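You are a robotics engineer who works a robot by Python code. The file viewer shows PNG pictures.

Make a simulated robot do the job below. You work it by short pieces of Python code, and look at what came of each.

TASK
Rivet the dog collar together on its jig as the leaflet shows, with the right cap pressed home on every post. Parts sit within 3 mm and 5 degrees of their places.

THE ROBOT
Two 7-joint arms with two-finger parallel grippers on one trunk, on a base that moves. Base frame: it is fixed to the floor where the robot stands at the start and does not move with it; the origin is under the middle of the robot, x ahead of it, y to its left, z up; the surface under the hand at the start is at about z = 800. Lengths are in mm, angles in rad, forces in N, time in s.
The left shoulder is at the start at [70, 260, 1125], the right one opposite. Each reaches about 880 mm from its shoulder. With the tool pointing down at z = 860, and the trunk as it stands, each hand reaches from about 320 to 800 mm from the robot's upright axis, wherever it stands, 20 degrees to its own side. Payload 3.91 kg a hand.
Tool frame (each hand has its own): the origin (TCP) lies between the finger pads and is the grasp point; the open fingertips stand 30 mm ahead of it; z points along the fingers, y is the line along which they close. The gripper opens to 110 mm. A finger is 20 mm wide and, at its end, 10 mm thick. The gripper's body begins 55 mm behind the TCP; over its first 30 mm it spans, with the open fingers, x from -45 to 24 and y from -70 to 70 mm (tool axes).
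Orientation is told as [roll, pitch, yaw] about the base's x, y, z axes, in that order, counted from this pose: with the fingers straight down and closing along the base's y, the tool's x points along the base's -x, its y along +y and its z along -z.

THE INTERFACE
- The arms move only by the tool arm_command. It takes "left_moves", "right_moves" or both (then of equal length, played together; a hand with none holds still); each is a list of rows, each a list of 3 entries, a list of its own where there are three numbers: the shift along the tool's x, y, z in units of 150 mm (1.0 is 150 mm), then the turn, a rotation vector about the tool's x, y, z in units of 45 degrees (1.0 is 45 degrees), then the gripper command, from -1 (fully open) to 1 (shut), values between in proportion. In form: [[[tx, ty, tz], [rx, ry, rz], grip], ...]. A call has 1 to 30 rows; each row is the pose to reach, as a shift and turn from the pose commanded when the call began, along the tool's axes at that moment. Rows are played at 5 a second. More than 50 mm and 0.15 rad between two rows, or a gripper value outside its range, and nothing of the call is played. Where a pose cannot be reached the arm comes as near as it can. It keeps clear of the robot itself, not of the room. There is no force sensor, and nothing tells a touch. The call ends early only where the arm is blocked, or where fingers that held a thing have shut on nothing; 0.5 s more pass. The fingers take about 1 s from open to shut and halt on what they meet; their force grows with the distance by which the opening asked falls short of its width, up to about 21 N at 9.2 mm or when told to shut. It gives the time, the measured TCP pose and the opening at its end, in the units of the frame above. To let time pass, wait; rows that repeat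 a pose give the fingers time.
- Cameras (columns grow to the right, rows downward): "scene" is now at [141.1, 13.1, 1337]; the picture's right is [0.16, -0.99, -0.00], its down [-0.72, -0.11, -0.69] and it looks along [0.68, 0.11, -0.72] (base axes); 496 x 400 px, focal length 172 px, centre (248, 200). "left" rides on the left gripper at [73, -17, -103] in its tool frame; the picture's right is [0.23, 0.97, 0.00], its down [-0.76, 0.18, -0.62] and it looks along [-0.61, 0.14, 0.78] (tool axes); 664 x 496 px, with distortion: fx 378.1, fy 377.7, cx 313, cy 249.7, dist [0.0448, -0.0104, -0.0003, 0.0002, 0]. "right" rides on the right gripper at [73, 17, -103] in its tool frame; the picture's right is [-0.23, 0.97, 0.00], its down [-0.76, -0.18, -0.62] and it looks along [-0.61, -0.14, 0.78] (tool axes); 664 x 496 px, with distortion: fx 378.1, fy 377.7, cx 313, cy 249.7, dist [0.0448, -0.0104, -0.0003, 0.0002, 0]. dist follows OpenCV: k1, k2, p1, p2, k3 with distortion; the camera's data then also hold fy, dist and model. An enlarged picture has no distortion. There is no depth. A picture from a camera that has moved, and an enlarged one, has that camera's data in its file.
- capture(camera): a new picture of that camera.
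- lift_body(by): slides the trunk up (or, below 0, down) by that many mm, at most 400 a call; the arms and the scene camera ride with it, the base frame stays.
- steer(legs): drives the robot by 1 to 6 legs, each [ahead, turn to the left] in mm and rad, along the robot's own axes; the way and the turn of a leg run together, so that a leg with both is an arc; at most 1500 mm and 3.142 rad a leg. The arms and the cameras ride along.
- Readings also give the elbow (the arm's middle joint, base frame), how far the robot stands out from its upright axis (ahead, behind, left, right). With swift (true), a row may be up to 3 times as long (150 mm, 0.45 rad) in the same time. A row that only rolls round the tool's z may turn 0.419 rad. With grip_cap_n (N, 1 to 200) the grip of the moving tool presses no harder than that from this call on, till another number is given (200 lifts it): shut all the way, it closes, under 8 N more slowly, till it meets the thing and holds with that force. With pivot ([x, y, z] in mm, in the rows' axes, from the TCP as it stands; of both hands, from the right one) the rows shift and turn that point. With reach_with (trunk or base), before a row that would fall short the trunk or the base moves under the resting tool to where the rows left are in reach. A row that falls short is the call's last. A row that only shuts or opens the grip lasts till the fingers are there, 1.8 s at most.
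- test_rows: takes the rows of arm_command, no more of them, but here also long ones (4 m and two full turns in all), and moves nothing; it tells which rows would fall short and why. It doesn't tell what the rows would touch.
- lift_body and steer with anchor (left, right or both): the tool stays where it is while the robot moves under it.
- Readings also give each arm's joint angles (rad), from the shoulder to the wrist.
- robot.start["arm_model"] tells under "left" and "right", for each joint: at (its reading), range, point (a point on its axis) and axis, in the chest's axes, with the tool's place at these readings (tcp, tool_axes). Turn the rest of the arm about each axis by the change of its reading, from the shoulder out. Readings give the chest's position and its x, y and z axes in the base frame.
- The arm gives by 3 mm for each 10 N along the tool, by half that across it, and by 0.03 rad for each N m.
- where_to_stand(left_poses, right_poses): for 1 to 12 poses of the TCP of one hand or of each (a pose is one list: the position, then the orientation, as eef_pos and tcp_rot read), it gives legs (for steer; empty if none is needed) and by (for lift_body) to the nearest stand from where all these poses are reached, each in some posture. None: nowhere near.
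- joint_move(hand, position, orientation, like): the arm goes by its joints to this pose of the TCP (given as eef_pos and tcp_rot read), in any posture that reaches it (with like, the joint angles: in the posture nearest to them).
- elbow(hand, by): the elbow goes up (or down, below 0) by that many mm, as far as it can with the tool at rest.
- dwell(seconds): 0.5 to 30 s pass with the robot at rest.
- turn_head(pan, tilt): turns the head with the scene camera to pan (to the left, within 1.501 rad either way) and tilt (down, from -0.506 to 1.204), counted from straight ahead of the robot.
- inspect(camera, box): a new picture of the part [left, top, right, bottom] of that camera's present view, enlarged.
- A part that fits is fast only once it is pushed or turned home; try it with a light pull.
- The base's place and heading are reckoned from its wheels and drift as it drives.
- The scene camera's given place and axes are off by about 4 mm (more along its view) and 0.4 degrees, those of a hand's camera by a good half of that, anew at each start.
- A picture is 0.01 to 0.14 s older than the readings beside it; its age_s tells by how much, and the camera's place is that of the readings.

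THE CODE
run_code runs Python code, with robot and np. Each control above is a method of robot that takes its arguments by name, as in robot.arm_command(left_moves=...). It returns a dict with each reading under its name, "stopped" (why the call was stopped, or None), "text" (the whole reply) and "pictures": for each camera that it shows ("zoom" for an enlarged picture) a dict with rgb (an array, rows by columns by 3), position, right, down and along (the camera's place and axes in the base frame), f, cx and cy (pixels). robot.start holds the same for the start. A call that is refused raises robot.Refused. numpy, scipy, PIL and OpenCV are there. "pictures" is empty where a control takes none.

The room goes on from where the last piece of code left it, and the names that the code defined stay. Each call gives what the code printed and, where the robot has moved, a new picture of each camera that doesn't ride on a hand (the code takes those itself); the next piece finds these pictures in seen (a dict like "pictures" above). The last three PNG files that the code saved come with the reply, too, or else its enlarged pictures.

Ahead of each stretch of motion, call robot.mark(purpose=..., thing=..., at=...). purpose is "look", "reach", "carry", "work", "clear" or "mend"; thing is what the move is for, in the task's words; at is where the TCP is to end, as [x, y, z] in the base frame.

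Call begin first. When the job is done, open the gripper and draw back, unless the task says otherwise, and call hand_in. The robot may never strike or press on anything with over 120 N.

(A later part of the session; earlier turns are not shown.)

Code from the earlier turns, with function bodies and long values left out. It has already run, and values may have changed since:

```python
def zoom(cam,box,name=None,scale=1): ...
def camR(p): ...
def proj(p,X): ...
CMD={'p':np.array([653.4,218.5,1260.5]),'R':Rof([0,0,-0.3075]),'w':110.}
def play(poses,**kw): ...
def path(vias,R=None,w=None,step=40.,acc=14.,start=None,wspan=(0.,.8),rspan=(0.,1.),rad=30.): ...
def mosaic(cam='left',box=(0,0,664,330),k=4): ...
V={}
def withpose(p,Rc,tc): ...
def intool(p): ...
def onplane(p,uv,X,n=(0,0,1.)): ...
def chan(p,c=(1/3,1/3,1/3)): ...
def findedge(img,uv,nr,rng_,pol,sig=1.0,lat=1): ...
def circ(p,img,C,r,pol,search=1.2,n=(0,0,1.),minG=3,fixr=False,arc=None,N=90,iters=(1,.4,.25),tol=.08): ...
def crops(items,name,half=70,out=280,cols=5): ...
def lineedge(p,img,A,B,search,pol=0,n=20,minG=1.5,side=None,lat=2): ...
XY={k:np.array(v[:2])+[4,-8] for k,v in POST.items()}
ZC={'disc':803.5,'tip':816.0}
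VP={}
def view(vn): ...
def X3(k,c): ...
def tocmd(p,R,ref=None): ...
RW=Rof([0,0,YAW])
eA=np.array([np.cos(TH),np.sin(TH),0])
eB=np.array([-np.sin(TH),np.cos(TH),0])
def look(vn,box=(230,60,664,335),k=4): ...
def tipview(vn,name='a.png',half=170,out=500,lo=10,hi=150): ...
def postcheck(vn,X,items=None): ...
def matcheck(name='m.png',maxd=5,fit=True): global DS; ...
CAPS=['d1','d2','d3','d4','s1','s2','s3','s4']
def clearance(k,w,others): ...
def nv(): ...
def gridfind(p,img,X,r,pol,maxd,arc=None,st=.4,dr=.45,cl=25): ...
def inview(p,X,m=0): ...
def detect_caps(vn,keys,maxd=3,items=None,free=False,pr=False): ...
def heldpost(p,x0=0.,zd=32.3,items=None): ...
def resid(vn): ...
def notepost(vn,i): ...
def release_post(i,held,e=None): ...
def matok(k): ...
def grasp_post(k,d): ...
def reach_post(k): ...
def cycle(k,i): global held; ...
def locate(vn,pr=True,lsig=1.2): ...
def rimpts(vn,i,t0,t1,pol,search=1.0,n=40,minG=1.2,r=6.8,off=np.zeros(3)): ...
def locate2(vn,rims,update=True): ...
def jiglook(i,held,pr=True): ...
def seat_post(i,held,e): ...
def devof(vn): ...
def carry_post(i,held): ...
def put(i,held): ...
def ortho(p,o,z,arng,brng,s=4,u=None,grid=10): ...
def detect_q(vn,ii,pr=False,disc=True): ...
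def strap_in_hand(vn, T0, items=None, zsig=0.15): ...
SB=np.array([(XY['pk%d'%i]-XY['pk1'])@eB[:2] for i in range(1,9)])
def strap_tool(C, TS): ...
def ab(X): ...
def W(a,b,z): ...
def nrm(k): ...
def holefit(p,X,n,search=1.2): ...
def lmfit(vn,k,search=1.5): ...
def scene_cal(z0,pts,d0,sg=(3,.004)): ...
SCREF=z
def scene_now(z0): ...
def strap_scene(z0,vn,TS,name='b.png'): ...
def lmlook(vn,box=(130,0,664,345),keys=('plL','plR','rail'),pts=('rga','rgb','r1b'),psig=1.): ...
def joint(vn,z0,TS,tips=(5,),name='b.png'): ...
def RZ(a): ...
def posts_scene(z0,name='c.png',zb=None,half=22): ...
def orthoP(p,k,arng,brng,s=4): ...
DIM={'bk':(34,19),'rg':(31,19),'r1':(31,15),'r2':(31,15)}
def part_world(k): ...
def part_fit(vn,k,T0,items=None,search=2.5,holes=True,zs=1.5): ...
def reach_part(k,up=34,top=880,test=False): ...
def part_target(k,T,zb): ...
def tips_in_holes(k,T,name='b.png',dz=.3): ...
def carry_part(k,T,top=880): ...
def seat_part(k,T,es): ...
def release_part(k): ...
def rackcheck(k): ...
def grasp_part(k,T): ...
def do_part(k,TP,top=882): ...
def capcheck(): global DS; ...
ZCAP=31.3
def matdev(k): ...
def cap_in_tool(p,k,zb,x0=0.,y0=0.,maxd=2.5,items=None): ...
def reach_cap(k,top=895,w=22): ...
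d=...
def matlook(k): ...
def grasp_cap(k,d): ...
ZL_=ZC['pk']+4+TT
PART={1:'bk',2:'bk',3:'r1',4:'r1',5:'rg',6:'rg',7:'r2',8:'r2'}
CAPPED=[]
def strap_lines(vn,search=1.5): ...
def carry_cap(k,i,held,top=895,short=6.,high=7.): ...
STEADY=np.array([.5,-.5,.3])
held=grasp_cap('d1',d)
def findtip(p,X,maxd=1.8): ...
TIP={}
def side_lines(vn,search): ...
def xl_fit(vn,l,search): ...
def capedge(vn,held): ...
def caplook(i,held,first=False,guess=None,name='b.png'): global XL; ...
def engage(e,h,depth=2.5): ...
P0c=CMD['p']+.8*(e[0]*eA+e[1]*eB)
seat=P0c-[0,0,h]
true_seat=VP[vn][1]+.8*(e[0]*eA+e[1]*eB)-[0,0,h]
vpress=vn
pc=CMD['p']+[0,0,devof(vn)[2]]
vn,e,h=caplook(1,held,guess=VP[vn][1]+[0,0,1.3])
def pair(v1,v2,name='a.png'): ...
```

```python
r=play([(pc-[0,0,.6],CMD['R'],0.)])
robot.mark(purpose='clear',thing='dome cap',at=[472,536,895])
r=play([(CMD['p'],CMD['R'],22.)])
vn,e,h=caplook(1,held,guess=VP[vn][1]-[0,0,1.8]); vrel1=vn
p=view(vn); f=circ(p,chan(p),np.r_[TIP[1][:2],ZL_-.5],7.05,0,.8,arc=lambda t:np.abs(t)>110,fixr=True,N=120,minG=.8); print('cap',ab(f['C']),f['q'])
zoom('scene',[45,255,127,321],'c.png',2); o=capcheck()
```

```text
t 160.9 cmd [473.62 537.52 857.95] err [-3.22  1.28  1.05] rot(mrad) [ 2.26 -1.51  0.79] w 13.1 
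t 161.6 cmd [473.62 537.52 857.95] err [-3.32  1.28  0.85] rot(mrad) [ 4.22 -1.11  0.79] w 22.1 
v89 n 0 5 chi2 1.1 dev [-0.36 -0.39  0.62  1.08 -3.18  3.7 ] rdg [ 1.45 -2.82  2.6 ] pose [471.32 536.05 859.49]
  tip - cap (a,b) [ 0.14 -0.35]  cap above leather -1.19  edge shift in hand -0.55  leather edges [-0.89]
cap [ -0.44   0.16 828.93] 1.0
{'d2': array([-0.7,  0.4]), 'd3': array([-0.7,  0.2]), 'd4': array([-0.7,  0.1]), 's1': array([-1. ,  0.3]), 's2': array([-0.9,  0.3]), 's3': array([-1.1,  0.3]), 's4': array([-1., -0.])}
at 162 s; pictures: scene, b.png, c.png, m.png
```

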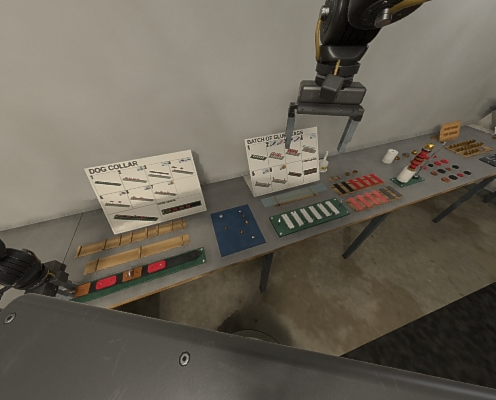

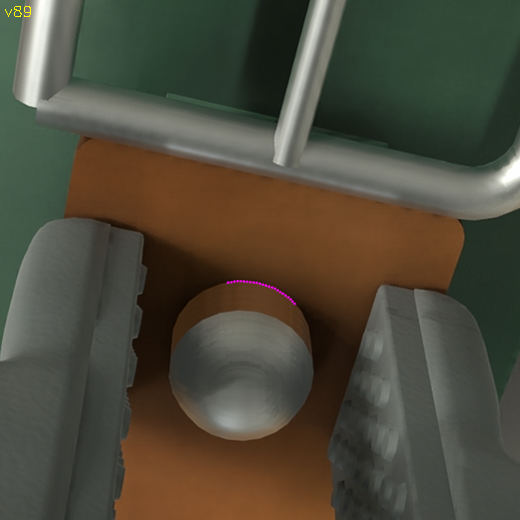

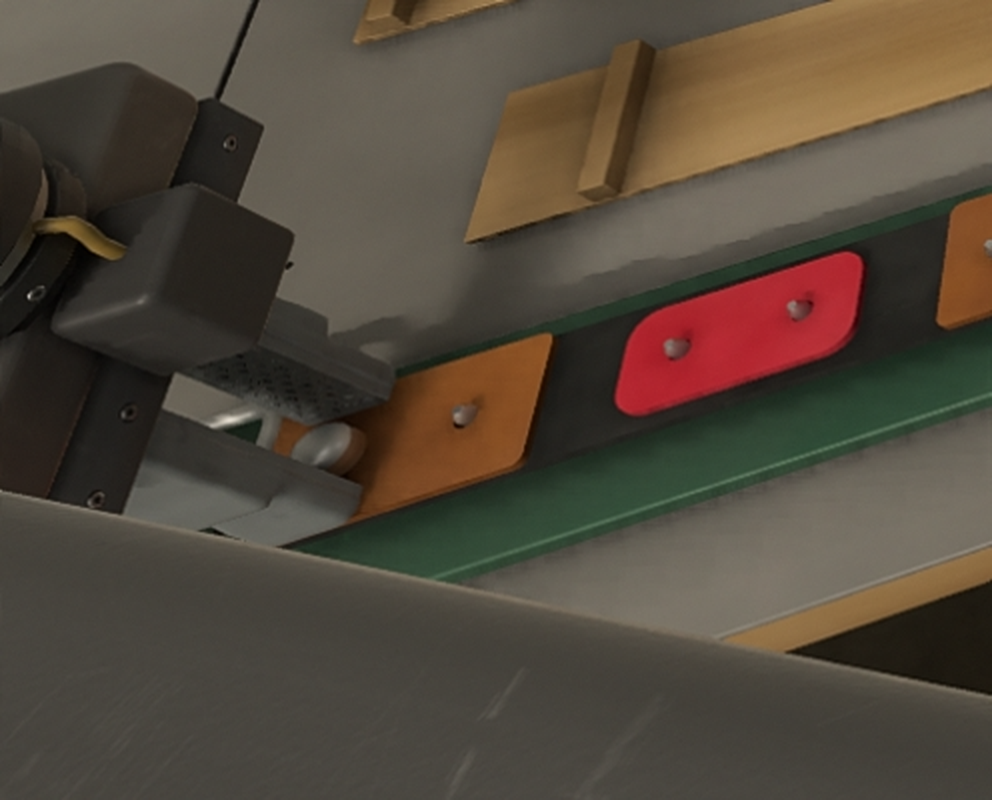

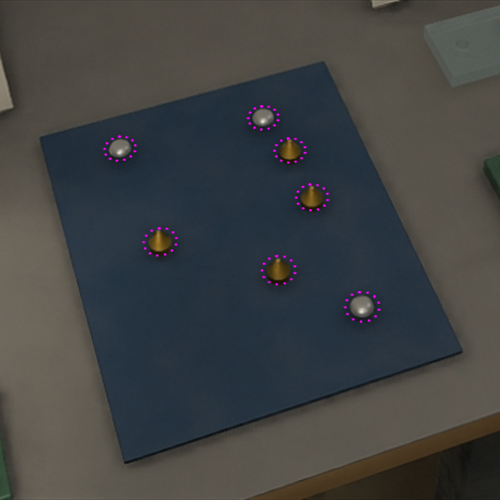

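```python
def leather_z(vn,i):
    p=view(vn); b=SB[i-1]
    if i%2==0: Wd,z,ch,pol,b0,b1=DIM[PART[i]][1],ZL_,(1,-1,0),-1,b+(24 if i==6 else 13),b+37
    else: Wd,z,ch,pol,b0,b1=19,ZC['pk']+4,(-.5,1,0),1,b+20,b+32
    a=[]
    for s in (-1,1):
        E=lineedge(p,chan(p,ch),W(s*Wd,b0,z),W(s*Wd,b1,z),1.8,pol,side=s*eA,minG=.5,n=40); a.append(ab(onplane(p,E,W(0,0,z)))[:,0].mean() if len(E) else np.nan)
    return (p['position'][2]-z)*(1-2*Wd/(a[1]-a[0]))
def carry_cap(k,i,held,top=895,short=6.,high=7.):
    X=X3('pk%d'%i,'qt')+[0,0,high]-short*eB-RW@held; robot.mark(purpose='carry',thing='dome cap' if k[0]=='d' else 'spike cap',at=(np.r_[XY['pk%d'%i],ZL_]-RW@held).round().tolist())
    p,R=tocmd(X-STEADY,RW)
    r=play(path([np.r_[CMD['p'][:2],top-4],np.r_[(p-short*eB)[:2],top+6],p+[0,0,1.5]],R,step=46,acc=11,rad=22)+[(p,R,0.)])
    return caplook(i,held,True,name='a.png')
def fetch(k,i,w=22,**kw):
    global held,d
    o=capcheck()
    if o[k] is None or np.abs(o[k]+[.8,0]).max()>1.5: print('cap not at its place'); return None
    d=reach_cap(k,w=w)
    if d is None or np.abs(d[:2]).max()>2.4: print('cap not between the fingers'); return None
    held=grasp_cap(k,d)
    if held is None: return None
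    return carry_cap(k,i,held,**kw)
def press_cap(k,i,vn,e,h,over=8.5):
    robot.mark(purpose='work',thing='dome cap' if k[0]=='d' else 'spike cap',at=(np.r_[XY['pk%d'%i],ZL_]-RW@held).round().tolist())
    sh=.8*(e[0]*eA+e[1]*eB); P0c=CMD['p']+sh; seat=P0c-[0,0,h]; R=CMD['R']
    play([(P0c-[0,0,h*.4],R,0.),(seat,R,0.),(seat-[0,0,over*.35],R,0.),(seat-[0,0,over*.7],R,0.),(seat-[0,0,over],R,0.)])
    v1,e,h1=caplook(i,held,guess=VP[vn][1]+sh-[0,0,h+1]); hc=h1-2*capedge(v1,held)[0]; print('PRESSED: force %.0f N, cap above leather %.2f'%(devof(v1)[2]/.3,hc)); return v1,hc
def pull_cap(i,v1,up=.8):
    pc=CMD['p']+[0,0,devof(v1)[2]]; R=CMD['R']
    play([(pc-[0,0,3],R,0.),(pc,R,0.),(pc+[0,0,up],R,0.)])
    v2,e,h=caplook(i,held,guess=VP[v1][1]+[0,0,up]); dh=VP[v2][1][2]-VP[v1][1][2]; dl=leather_z(v2,i)-leather_z(v1,i); print('PULL: hand up %.2f, leather up %.2f'%(dh,dl)); pair(v1,v2); return v2,pc,dh,dl
def letgo(k,i,v1,pc):
    play([(pc-[0,0,.6],CMD['R'],0.)]); robot.mark(purpose='clear',thing='dome cap' if k[0]=='d' else 'spike cap',at=np.r_[XY['pk%d'%i],895].round().tolist())
    play([(CMD['p'],CMD['R'],22.)]); vn,e,h=caplook(i,held,guess=VP[v1][1]); print('DOWN: leather %.2f against pressed'%(leather_z(vn,i)-leather_z(v1,i)))
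    c=proj(withpose(seen['scene'],camR(SCREF),SCREF['position']),X3('pk%d'%i,'qt'))[0]; zoom('scene',[c[0]-30,c[1]-33,c[0]+52,c[1]+33],'c.png',1.5)
STEADY=np.array([.2,-.4,.2])
o=fetch('d2',2)
if o:
    vn,e,h=o
    if abs(e[0])<2 and 4<e[1]<8: engage(e+[0,.25],h); vn,e,h=caplook(2,held)
```

```text
{'d2': array([-0.7,  0.5]), 'd3': array([-0.7,  0.2]), 'd4': array([-0.8,  0.1]), 's1': array([-1. ,  0.3]), 's2': array([-0.9,  0.3]), 's3': array([-1.1,  0.3]), 's4': array([-1. , -0.1])}
t 166.3 cmd [ 611.93 -112.73  835.61] err [-1.53 -1.37 -0.51] rot(mrad) [ 4.22 -1.11  0.79] w 22.1 
cap: shoulder [ 0.57 -0.51 25.95] 1.0 score 25 bottom [ 0.75 -0.38 31.3 ] 1.0 tip None
v91 n 6 0 chi2 3.0 dev [ 0.87 -0.26  0.41  0.07 -1.31  1.91] rdg [ 0.97 -2.58  2.59] pose [ 610.31 -114.15  835.66]
bottom z 31.233290459282998 shift [0 0 0]
t 166.8 cmd [ 611.93 -112.73  835.61] err [-2.03 -1.57 -0.31] rot(mrad) [ 4.02 -0.13  0.79] w 12.7 
v92 n 6 0 chi2 3.1 dev [ 0.37 -0.41  0.63 -0.09 -0.42  1.62] rdg [ 0.74 -1.62  2.48] pose [ 609.81 -114.3   835.88]
cap: shoulder [ 0.7  -0.03 26.11] 0.77 score 19 bottom [ 0.92 -0.05 31.46] 0.82 tip None
t 171.1 cmd [481.42 499.08 871.23] err [-1.42 -0.28  0.17] rot(mrad) [ 4.02 -0.13  0.79] w 12.7 
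v93 n 1 4 chi2 5.2 dev [-0.06  0.25 -0.48  0.59 -2.67  3.46] rdg [ 1.36 -1.93  1.75] pose [479.41 498.23 871.59]
tip [ -0.36  -0.02 833.81] 0.83
anchors [(True, [106.0, -39.49]), (False, [18.14, -6.44])]
  tip - cap (a,b) [-0.31  5.29]  cap above leather 10.70  edge shift in hand 0.05  leather edges [-0.18]
Traceback (most recent call last):
  File "code85", line 41, in <module>
    if abs(e[0])<2 and 4<e[1]<8: engage(e+[0,.25],h); vn,e,h=caplook(2,held)
                                        ~^~~~~~~~
ValueError: operands could not be broadcast together with shapes (3,) (2,)
at 171 s; pictures: scene, m.png, a.png
```

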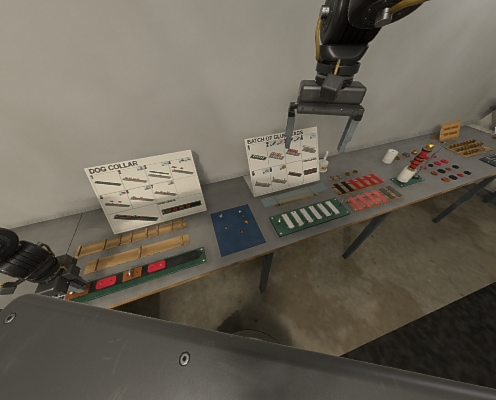

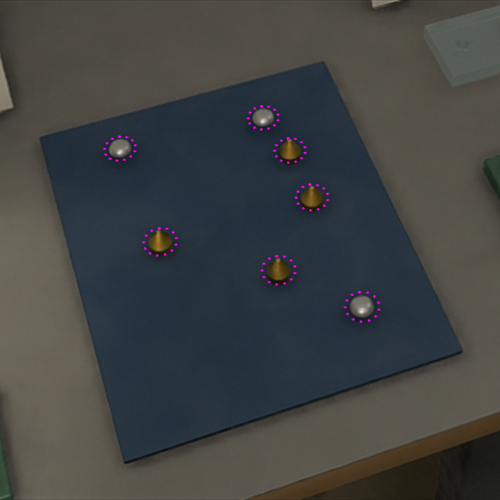

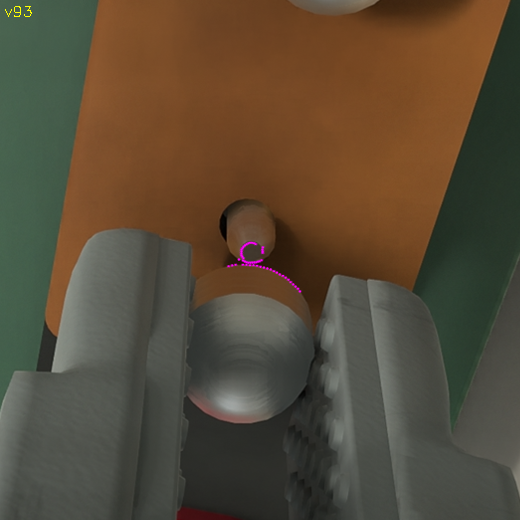

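```python
def finish(k,i,o):
    global vn,e,h,v1,v2,pc
    vn,e,h=o
    if not(abs(e[0])<2 and 3<e[1]<9): print('tip not where expected'); return False
    engage(e+[0,.3,0],h); vn,e,h=caplook(i,held)
    if np.linalg.norm(e[:2])>1.1 or h>3.0: print('not engaged'); return False
    v1,hc=press_cap(k,i,vn,e,h)
    if hc>.35: print('not down'); return False
    v2,pc,dh,dl=pull_cap(i,v1)
    if not(dh>.5 and dl>.55*dh): print('pull unclear'); return False
    letgo(k,i,v1,pc); CAPPED.append(i); return True
print(finish('d2',2,o))
```

```text
t 172.4 cmd [480.01 504.5  862.4 ] err [-2.91 -1.    0.6 ] rot(mrad) [ 4.02 -0.13  0.79] w 12.7 
v94 n 0 5 chi2 2.4 dev [-0.25 -0.35 -0.35  1.24 -1.52  3.62] rdg [ 1.74 -0.47  1.93] pose [477.8  503.05 862.91]
  tip - cap (a,b) [0.34 0.21]  cap above leather 2.02  edge shift in hand 0.05  leather edges [-0.12]
t 173.6 cmd [480.25 504.72 851.88] err [-1.45 -0.02  7.12] rot(mrad) [ 6.18 -0.71  1.79] w 12.8 
v95 n 0 5 chi2 3.3 dev [-0.11 -1.02  6.76  4.21 -3.61  2.69] rdg [ 4.48 -2.68  2.2 ] pose [478.17 502.62 859.5 ]
  tip - cap (a,b) [-0.01  0.63]  cap above leather -1.39  edge shift in hand -0.46  leather edges [-0.04]
PRESSED: force 23 N, cap above leather -0.47
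t 174.3 cmd [480.25 504.72 859.45] err [-1.35 -0.72 -0.25] rot(mrad) [ 2.06 -0.52  3.79] w 12.6 
v96 n 0 5 chi2 1.1 dev [ 0.33 -0.83 -0.61  0.09 -1.99  3.97] rdg [ 0.04 -1.78  3.8 ] pose [478.61 502.79 859.69]
  tip - cap (a,b) [-0.41  0.66]  cap above leather -1.20  edge shift in hand -0.42  leather edges [0.34]
PULL: hand up 0.19, leather up -0.09
pull unclear
False
at 174 s; pictures: scene, b.png, a.png
```

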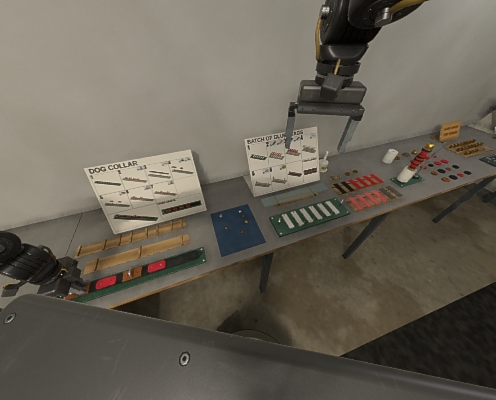

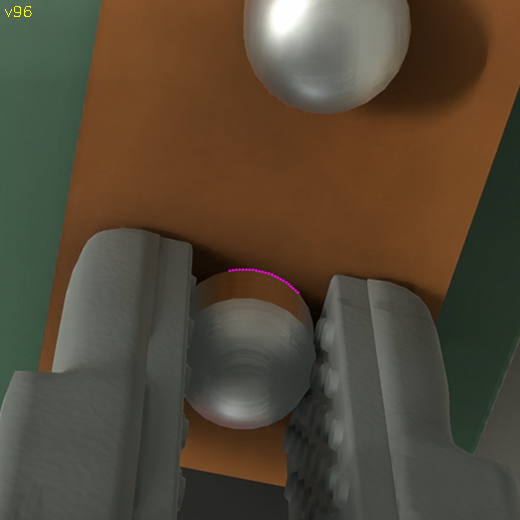

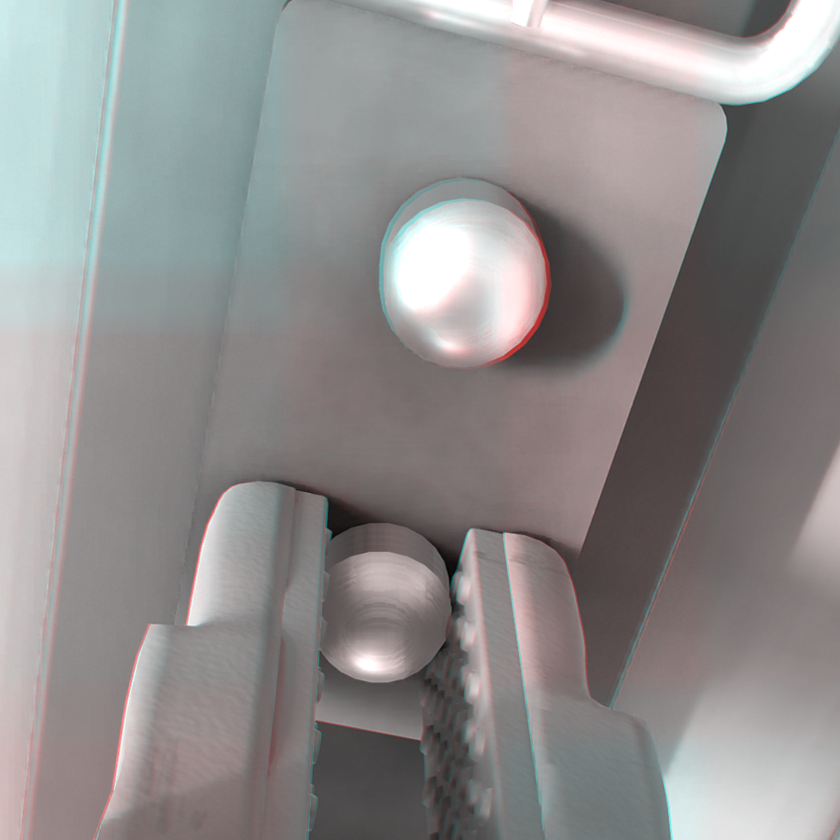

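```python
play([(CMD['p']+[0,0,1.0],CMD['R'],0.)])
v2,e,h=caplook(2,held,guess=VP[v1][1]+[0,0,1.2]); dh=VP[v2][1][2]-VP[v1][1][2]; dl=leather_z(v2,2)-leather_z(v1,2); print('PULL: hand up %.2f, leather up %.2f'%(dh,dl)); pair(v1,v2)
if dh>.5 and dl>.55*dh: letgo('d2',2,v1,pc+[0,0,.4]); CAPPED.append(2)
```

```text
t 174.8 cmd [480.25 504.72 860.45] err [-2.65  0.58  0.35] rot(mrad) [ 2.06 -0.52  3.79] w 12.6 
v97 n 0 5 chi2 1.2 dev [ 0.55 -0.72 -0.36  0.32 -2.64  3.89] rdg [ 0.43 -2.29  3.44] pose [478.84 502.9  860.94]
  tip - cap (a,b) [-0.67  0.6 ]  cap above leather 0.05  edge shift in hand -0.42  leather edges [0.99]
PULL: hand up 1.44, leather up 1.19
t 175.3 cmd [480.25 504.72 858.45] err [-2.25 -0.82  1.65] rot(mrad) [ 2.06 -0.52  3.79] w 12.6 
t 175.8 cmd [480.25 504.72 858.45] err [-2.45 -1.12  0.75] rot(mrad) [1.66 1.44 3.79] w 21.9 
v98 n 0 5 chi2 1.7 dev [-0.28 -0.46  0.2   0.1  -0.83  3.75] rdg [0.22 0.08 2.81] pose [478.   503.17 859.5 ]
  tip - cap (a,b) [0.15 0.17]  cap above leather -1.39  edge shift in hand -0.71  leather edges [0.81]
DOWN: leather -0.01 against pressed
at 176 s; pictures: scene, a.png, b.png, c.png
```

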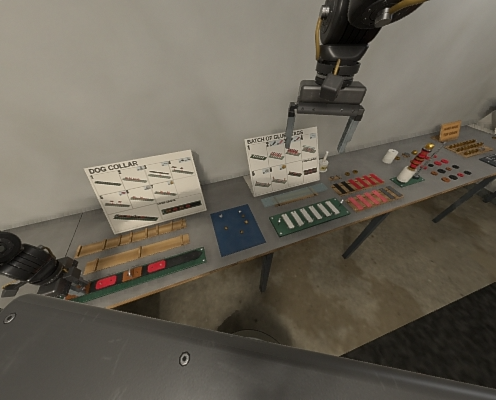

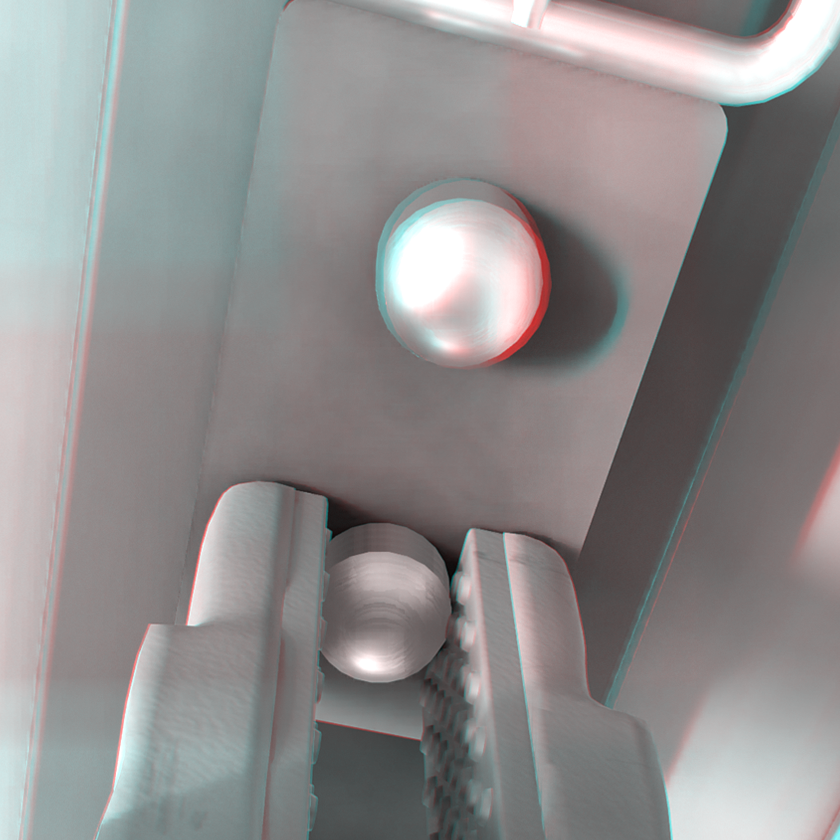

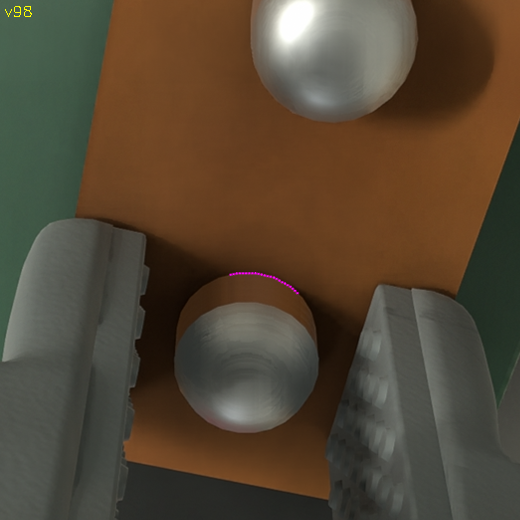

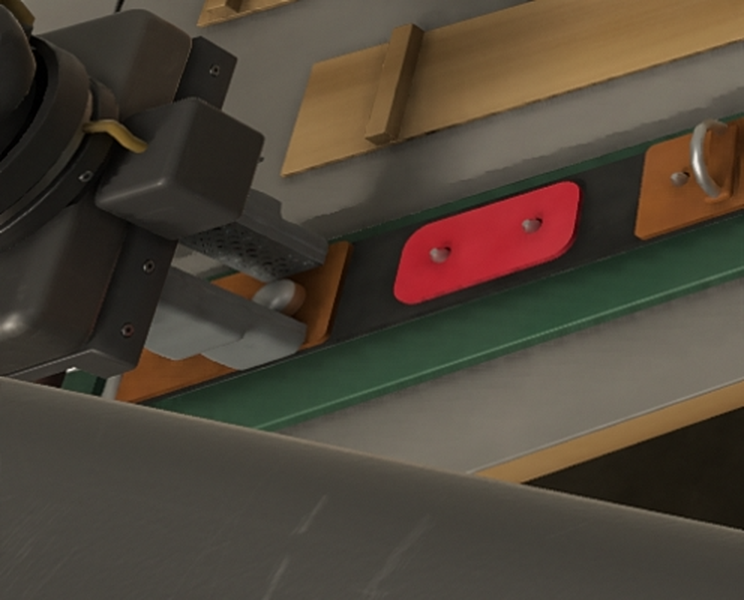

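```python
def reach_cap(k,top=897,w=22,xo=0.):
    X=np.r_[XY[k],ZC['mat']+ZCAP]-xo*eB; robot.mark(purpose='reach',thing='dome cap' if k[0]=='d' else 'spike cap',at=X.round().tolist())
    p,R=tocmd(X-matdev(k),RW)
    r=play(path([np.r_[CMD['p'][:2],top],np.r_[p[:2],887],p+[0,0,1.5]],R,w,step=46,acc=12,rad=20,wspan=(.1,.6))+[(p,R,w)])
    vn=nv(); look(vn,(258,145,368,227),6); items=[]; f,b,g,sc=cap_in_tool(V[vn],k,ZCAP,xo,items=items); crops(items,'a.png',240,500)
    return f['C']-[xo,0,0] if (f and f['q']>.6 and sc>12 and not r['stopped']) else None
def grasp_cap(k,d,xo=0.):
    vn,zb=matlook(k); sh=np.array([d[0]*.7 if abs(d[0])>1.2 else 0,d[1]*.7 if abs(d[1])>.8 else 0,(zb-ZCAP)*.8 if abs(zb-ZCAP)>.6 else 0]); print('bottom z',zb,'shift',sh); p=CMD['p']+RW@sh
    r=play(([(p,CMD['R'],CMD['w'])] if np.any(sh) else [])+[(p,CMD['R'],0.)],grip_cap_n=200)
    vn,zb=matlook(k); items=[]; f,b,g,sc=cap_in_tool(mosaic(box=(258,145,368,227),k=6),k,zb,xo,items=items); crops(items,'b.png',240,400)
    if not(12<r['left_gripper_width']<15): return None
    CAPS.remove(k); return f['C']+[.25 if k[0]=='d' else 0,0,5.35]
def fetch(k,i,xo=0.,top0=897,**kw):
    global held,d
    o=capcheck()
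    if o[k] is None or np.abs(o[k]+[.8,0]).max()>1.5: print('cap not at its place'); return None
    d=reach_cap(k,top=top0,xo=xo)
    if d is None or np.abs(d[:2]).max()>2.4: print('cap not between the fingers'); return None
    held=grasp_cap(k,d,xo)
    if held is None: return None
    return carry_cap(k,i,held,**kw)
def pull_cap(i,v1,v0,up=1.1):
    pc=CMD['p']+[0,0,devof(v1)[2]-devof(v0)[2]]; R=CMD['R']
    play([(pc-[0,0,3],R,0.),(pc,R,0.),(pc+[0,0,up],R,0.)])
    v2,e,h=caplook(i,held,guess=VP[v1][1]+[0,0,up]); dh=VP[v2][1][2]-VP[v1][1][2]; dl=leather_z(v2,i)-leather_z(v1,i); print('PULL: hand up %.2f, leather up %.2f'%(dh,dl)); pair(v1,v2); return v2,pc,dh,dl
def finish(k,i,o,short=6.):
    global vn,e,h,v1,v2,pc
    vn,e,h=o
    if not(abs(e[0])<2 and abs(e[1]-short)<2.5): print('tip not where expected'); return False
    engage(e+[0,.3,0],h); vn,e,h=caplook(i,held)
    if np.linalg.norm(e[:2])>1.1 or h>3.0: print('not engaged'); return False
    v1,hc=press_cap(k,i,vn,e,h)
    if hc>.35: print('not down'); return False
    v2,pc,dh,dl=pull_cap(i,v1,vn)
    if not(dh>.5 and dl>.5*dh): print('pull unclear'); return False
    letgo(k,i,v1,pc); CAPPED.append(i); return True
ZCAP=31.4; STEADY=np.array([.3,0,.1])
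o=fetch('d4',5,xo=-2.5,short=2.,high=15.)
```

```text
{'d3': array([-0.9,  0.1]), 'd4': array([-0.6,  0.1]), 's1': array([-1.2,  0.4]), 's2': array([-1.1,  0.4]), 's3': array([-1., -0.]), 's4': array([-1. , -0.4])}
t 180.6 cmd [750.52  25.94 834.98] err [-1.42 -0.34  0.72] rot(mrad) [ 2.06 -0.52  3.79] w 21.5 
cap: shoulder [-3.32 -0.25 26.05] 1.0 score 25 bottom [-3.07 -0.31 31.4 ] 1.0 tip None
v100 n 2 0 chi2 4.4 dev [ 0.58  0.65  0.87  0.76 -2.1   2.82] rdg [ 0.2  -2.5   3.18] pose [748.71  25.32 835.52]
bottom z 31.095825464625644 shift [0 0 0]
t 181.4 cmd [750.52  25.94 834.98] err [-1.02  0.26  0.32] rot(mrad) [ 1.08 -0.72  3.79] w 12.9 
v101 n 2 0 chi2 1.8 dev [ 0.65  0.59  0.04 -0.35 -0.78  3.26] rdg [-1.07 -1.    3.64] pose [748.78  25.26 834.69]
cap: shoulder [-2.99 -0.02 24.92] 0.74 score 18 bottom [-2.7  -0.11 30.27] 0.92 tip None
t 185.6 cmd [507.11 371.31 878.39] err [-2.11 -0.31  1.71] rot(mrad) [1.66 1.44 3.79] w 12.9 
v102 n 1 4 chi2 5.2 dev [ 0.64  0.41  0.02  0.16 -0.93  4.38] rdg [0.33 0.18 3.83] pose [505.7  370.58 879.01]
tip [ -0.5   -0.03 833.81] 1.0
anchors [(True, [106.0, -198.47]), (False, [0.0, -154.81])]
  tip - cap (a,b) [-0.93  1.64]  cap above leather 19.30  edge shift in hand 0.06  leather edges [0.0]
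at 186 s; pictures: scene, m.png, b.png, a.png
```

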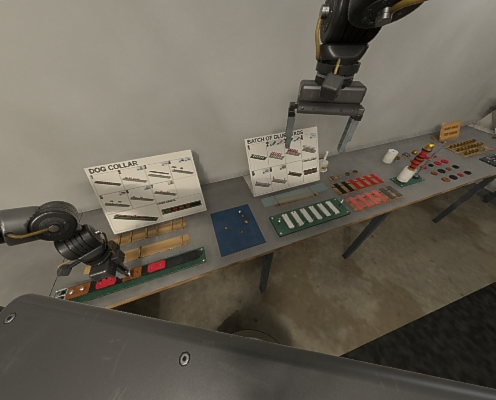

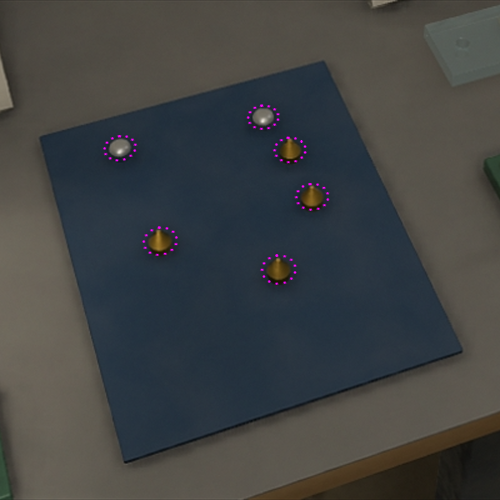

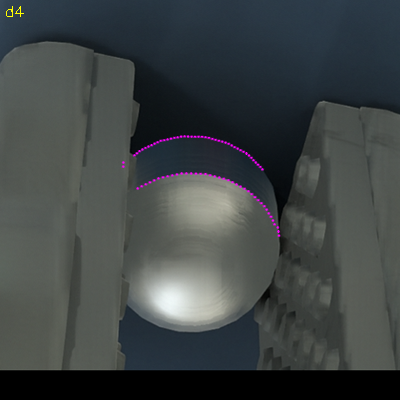

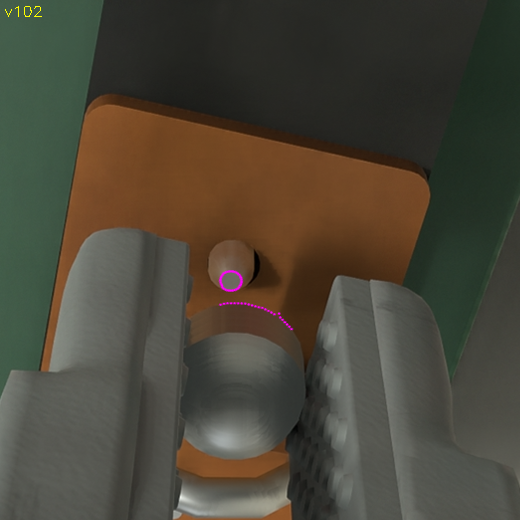

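```python
def engage(e,h,depth=2.5):
    p=CMD['p']+e[0]*eA+e[1]*eB; dz=h-(ZC['qt']-ZL_); R=CMD['R']
    P=[(CMD['p']*.3+p*.7-[0,0,min(dz*.35,3)],R,0.)]+([(p-[0,0,dz*.55],R,0.)] if dz>10 else [])
    return play(P+[(p-[0,0,dz-2],R,0.),(p-[0,0,dz],R,0.),(p-[0,0,dz+depth*.6],R,0.),(p-[0,0,dz+depth],R,0.)])
print(finish('d4',5,o,2.))
```

```text
t 187.1 cmd [505.81 373.03 860.96] err [-1.51 -1.03  0.44] rot(mrad) [1.66 1.44 3.79] w 12.9 
v103 n 0 5 chi2 1.2 dev [ 0.21  0.65  0.52 -0.04 -0.77  3.85] rdg [ 0.   -0.17  2.96] pose [503.96 372.57 862.08]
  tip - cap (a,b) [ 0.39 -0.65]  cap above leather 2.37  edge shift in hand 0.07  leather edges [0.04]
t 188.2 cmd [506.22 372.58 850.09] err [-2.12  0.72  8.81] rot(mrad) [ 3.84 -4.24  1.79] w 12.9 
v104 n 0 5 chi2 3.2 dev [ 0.06  0.46  8.68  2.02 -5.01  2.61] rdg [ 2.06 -5.22  1.77] pose [504.2  371.94 859.37]
  tip - cap (a,b) [ 0.14 -0.02]  cap above leather -0.34  edge shift in hand -0.11  leather edges [0.14]
PRESSED: force 29 N, cap above leather -0.11
t 189.1 cmd [506.22 372.58 859.35] err [-1.92  0.92  0.05] rot(mrad) [2.64 1.64 2.79] w 12.9 
v105 n 0 5 chi2 1.0 dev [ 0.3   0.56 -0.02  0.7  -0.85  3.57] rdg [ 0.73 -0.67  2.96] pose [504.45 372.03 859.93]
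  tip - cap (a,b) [ 0.01 -0.05]  cap above leather 0.22  edge shift in hand -0.08  leather edges [-0.07]
PULL: hand up 0.56, leather up 0.22
pull unclear
False
at 189 s; pictures: scene, b.png, a.png
```

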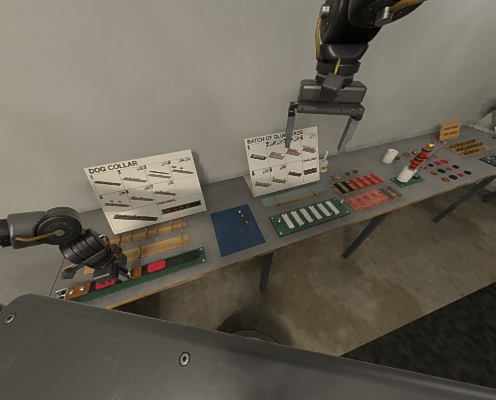

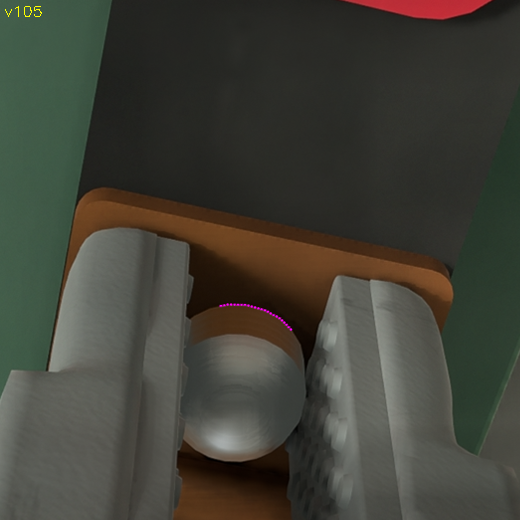

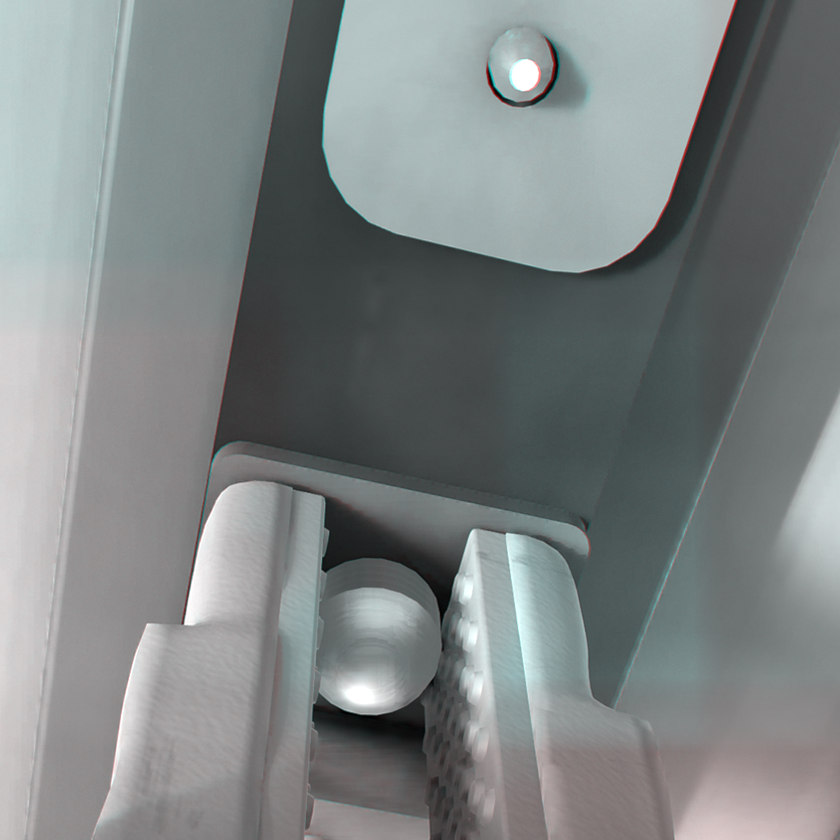

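```python
play([(CMD['p']+[0,0,.8],CMD['R'],0.)])
v2,e,h=caplook(5,held,guess=VP[v1][1]+[0,0,1.3]); dh=VP[v2][1][2]-VP[v1][1][2]; dl=leather_z(v2,5)-leather_z(v1,5); print('PULL: hand up %.2f, leather up %.2f'%(dh,dl)); pair(v1,v2)
for v,i in (('v93',2),('v94',2),('v95',2),('v98',2),('v102',5),('v103',5),('v104',5)): print(v,round(leather_z(v,i),2))
if dh>.5 and dl>.55*dh: letgo('d4',5,v1,pc+[0,0,.4]); CAPPED.append(5)
```

```text
t 189.6 cmd [506.22 372.58 860.15] err [-2.42 -0.28  1.65] rot(mrad) [2.64 1.64 2.79] w 12.9 
v106 n 0 5 chi2 1.5 dev [ 0.56  0.58  0.41  0.61 -0.03  4.3 ] rdg [0.71 0.86 3.71] pose [504.72 372.05 861.16]
  tip - cap (a,b) [-0.23 -0.02]  cap above leather 1.46  edge shift in hand -0.08  leather edges [-0.62]
PULL: hand up 1.79, leather up 1.27
v93 0.08
v94 0.05
v95 0.1
v98 0.1
v102 -0.16
v103 -0.08
v104 -0.16
t 190.2 cmd [506.22 372.58 858.05] err [-1.62 -1.08  1.75] rot(mrad) [ 3.04 -0.32  2.79] w 12.9 
t 191.0 cmd [506.22 372.58 858.05] err [-1.42 -1.08  1.55] rot(mrad) [2.64 1.64 2.79] w 22.0 
v107 n 0 5 chi2 1.8 dev [ 0.8   0.75  0.81  0.66 -0.15  3.94] rdg [0.85 0.29 2.92] pose [504.95 372.22 859.46]
  tip - cap (a,b) [-0.5  -0.14]  cap above leather -0.24  edge shift in hand -0.24  leather edges [0.09]
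DOWN: leather 0.09 against pressed
at 191 s; pictures: scene, a.png, b.png, c.png
```

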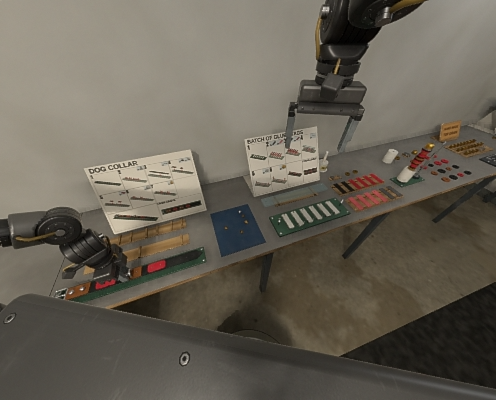

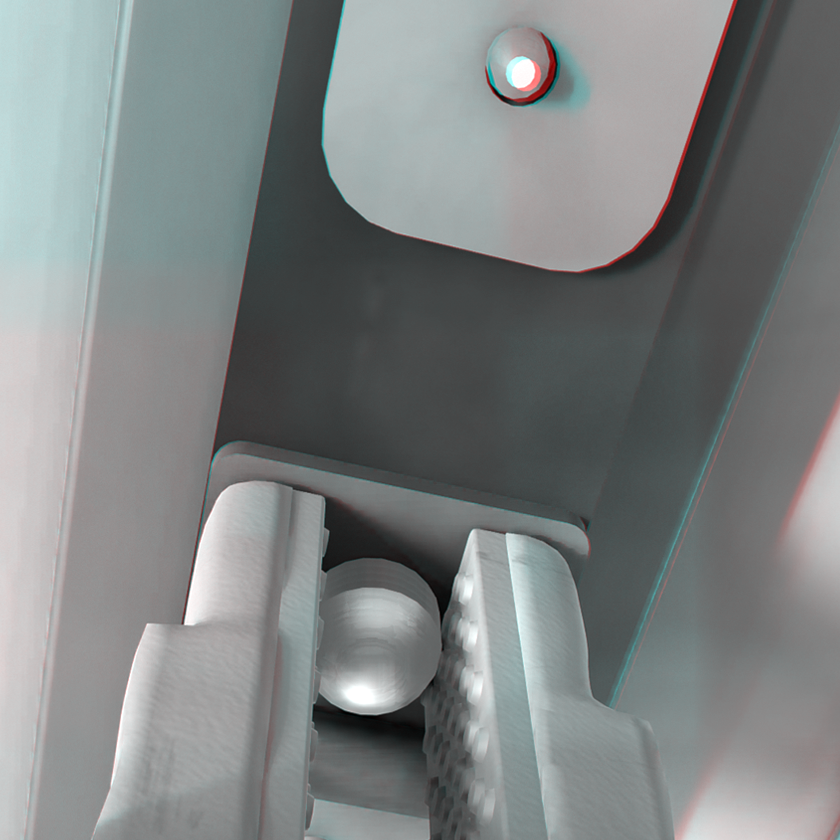

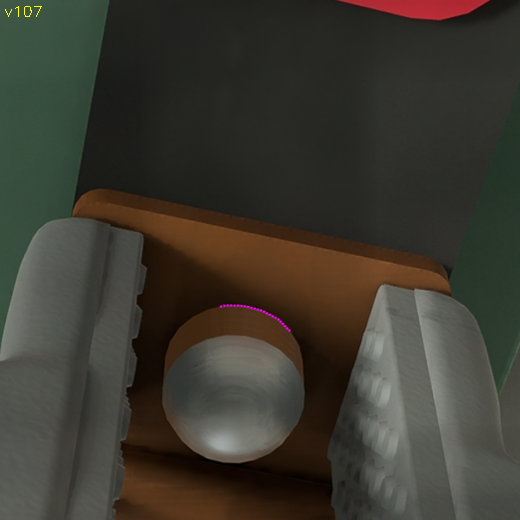

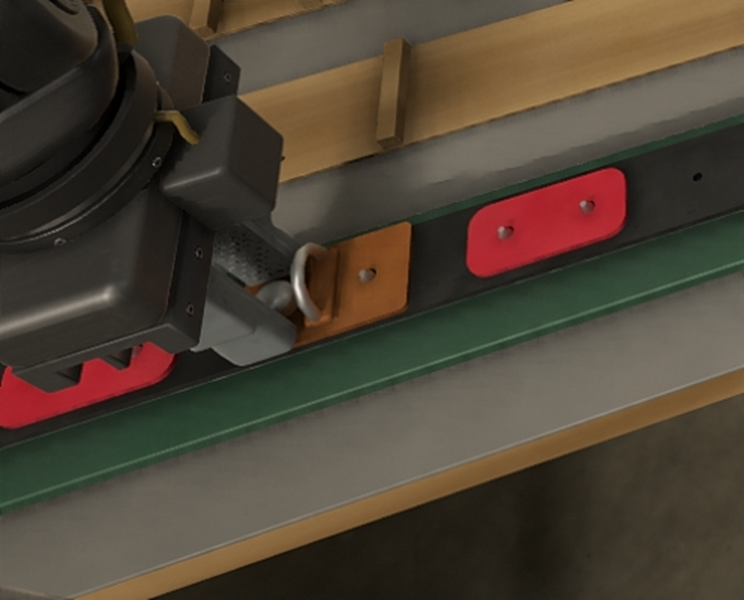

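```python
ZCAP=31.8; STEADY=np.array([.5,.2,.2])
o=fetch('d3',6,xo=2.5,top0=909)
```

```text
{'d3': array([-0.8,  0.1]), 's1': array([-1. ,  0.2]), 's2': array([-1.1,  0.1]), 's3': array([-1.1, -0.1]), 's4': array([-1.2, -0.4])}
t 195.2 cmd [763.22 -73.84 835.5 ] err [ 0.58 -2.66 -1.6 ] rot(mrad) [ 3.61  6.93 -1.21] w 22.0 
cap: shoulder [ 2.93 -1.3  26.45] 1.0 score 25 bottom [ 3.16 -1.31 31.8 ] 1.0 tip None
v109 n 4 0 chi2 9.1 dev [ 2.94 -0.44  0.23  1.22  5.61 -0.05] rdg [1.76 5.94 0.04] pose [763.7  -75.56 835.22]
bottom z 30.810356204404236 shift [ 0.   -0.91 -0.79]
t 196.1 cmd [762.33 -74.02 836.29] err [ 1.07 -2.48  0.01] rot(mrad) [ 3.61  6.93 -1.21] w 12.9 
v110 n 4 0 chi2 11.5 dev [ 3.11 -0.67  0.6   1.65  6.84 -0.5 ] rdg [ 1.7   7.5  -0.45] pose [762.97 -75.97 836.38]
cap: shoulder [ 3.74  0.21 26.62] 0.85 score 22 bottom [ 4.05 -0.01 31.97] 1.0 tip None
t 199.8 cmd [515.16 329.25 872.07] err [-3.46 -0.15 -0.17] rot(mrad) [1.46 2.41 0.79] w 12.9 
v111 n 1 4 chi2 2.2 dev [-0.37  0.48  0.08  0.12 -0.86  1.43] rdg [0.31 0.3  0.55] pose [512.71 328.59 872.66]
tip [ -0.06  -0.06 833.81] 1.0
anchors [(True, [106.0, -198.63]), (False, [19.26, -177.53]), (False, [0.0, -154.83])]
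  tip - cap (a,b) [0.75 5.5 ]  cap above leather 11.26  edge shift in hand 0.15  leather edges [0.0, -0.0]
at 200 s; pictures: scene, m.png, b.png, a.png
```

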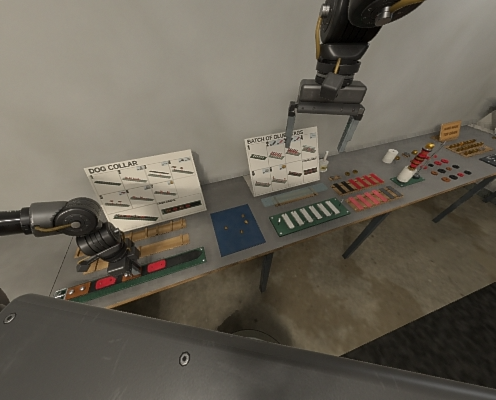

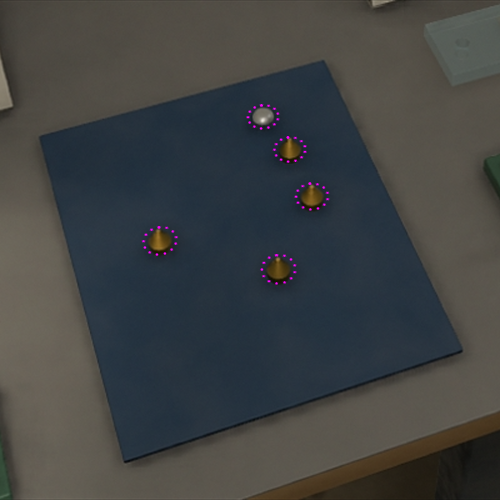

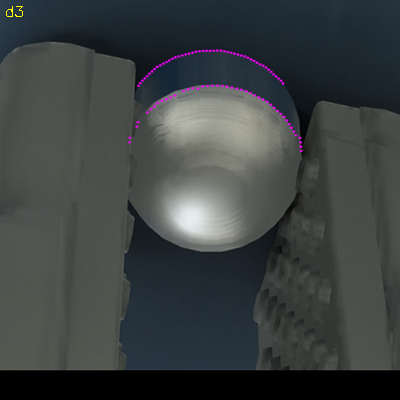

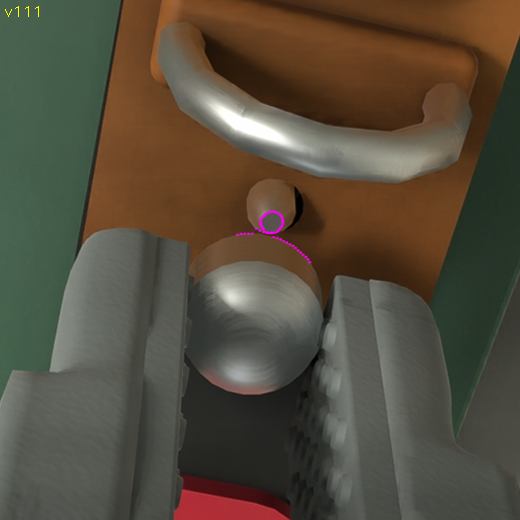

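```python
held=np.array([4.05,0.,31.97]); o=(o[0],o[1]+[.1,-.06,0],o[2])
def capedge(vn,held):
    q=intool(V[vn]); far=held[0]>3   # behind the ring only the far outline shows
    t=np.radians(np.linspace(160,215,24) if far else np.linspace(-25,40,24)); U=np.c_[np.cos(t),np.sin(t),0*t]; C=held-[0,0,5.9*far]
    uv=proj(q,C+7.05*U); nr=proj(q,C+7.15*U)-uv; nr/=np.linalg.norm(nr,axis=1)[:,None]
    E,g=findedge(chan(q),uv,nr,14,0); Q=onplane(q,E,C); return float(np.median(Q[:,0]-(-1 if far else 1)*np.sqrt(7.05**2-(Q[:,1]-held[1])**2))-held[0])-(FAR0 if far else 0),E
FAR0=0; FAR0=capedge(o[0],held)[0]; print(FAR0)
def pull_cap(i,v1,v0,up=1.35):
    pc=CMD['p']+[0,0,devof(v1)[2]-(.5*devof(v0)[2]+.05)]; R=CMD['R']
    play([(pc-[0,0,3],R,0.),(pc,R,0.),(pc+[0,0,up],R,0.)])
    v2,e,h=caplook(i,held,guess=VP[v1][1]+[0,0,up]); dh=VP[v2][1][2]-VP[v1][1][2]; dl=leather_z(v2,i)-leather_z(v1,i); print('PULL: hand up %.2f, leather up %.2f'%(dh,dl)); pair(v1,v2); return v2,pc,dh,dl
print(finish('d3',6,o))
```

```text
-0.3360095895153581
t 201.1 cmd [514.86 335.04 862.69] err [-1.06 -1.04  0.01] rot(mrad) [1.46 2.41 0.79] w 12.9 
v112 n 0 5 chi2 1.1 dev [ 0.57  0.67  0.2   0.39 -0.75  1.28] rdg [ 0.46 -0.13  0.56] pose [513.33 334.59 863.42]
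  tip - cap (a,b) [-0.84 -0.32]  cap above leather 2.02  edge shift in hand -0.00  leather edges [0.03, 0.0]
t 202.3 cmd [514.25 334.65 852.18] err [-1.45 -0.25  6.42] rot(mrad) [ 3.82  0.85 -1.21] w 13.1 
v113 n 0 5 chi2 3.0 dev [ 0.59  0.04  6.91  2.55 -2.04  1.24] rdg [ 2.71 -0.96  0.05] pose [512.73 333.59 859.6 ]
  tip - cap (a,b) [-0.11  0.47]  cap above leather -1.79  edge shift in hand -0.63  leather edges [0.12, 0.04]
PRESSED: force 23 N, cap above leather -0.53
t 203.1 cmd [514.25 334.65 860.28] err [-2.45 -0.55 -0.38] rot(mrad) [ 1.46  2.41 -1.21] w 13.0 
v114 n 0 5 chi2 1.5 dev [ 0.26  0.68 -0.65 -0.24 -0.02  0.83] rdg [-0.14  0.76 -0.51] pose [512.41 334.21 860.15]
  tip - cap (a,b) [ 0.16 -0.12]  cap above leather -1.26  edge shift in hand -0.65  leather edges [-0.11, 0.22]
PULL: hand up 0.55, leather up 0.19
pull unclear
False
at 203 s; pictures: scene, b.png, a.png
```

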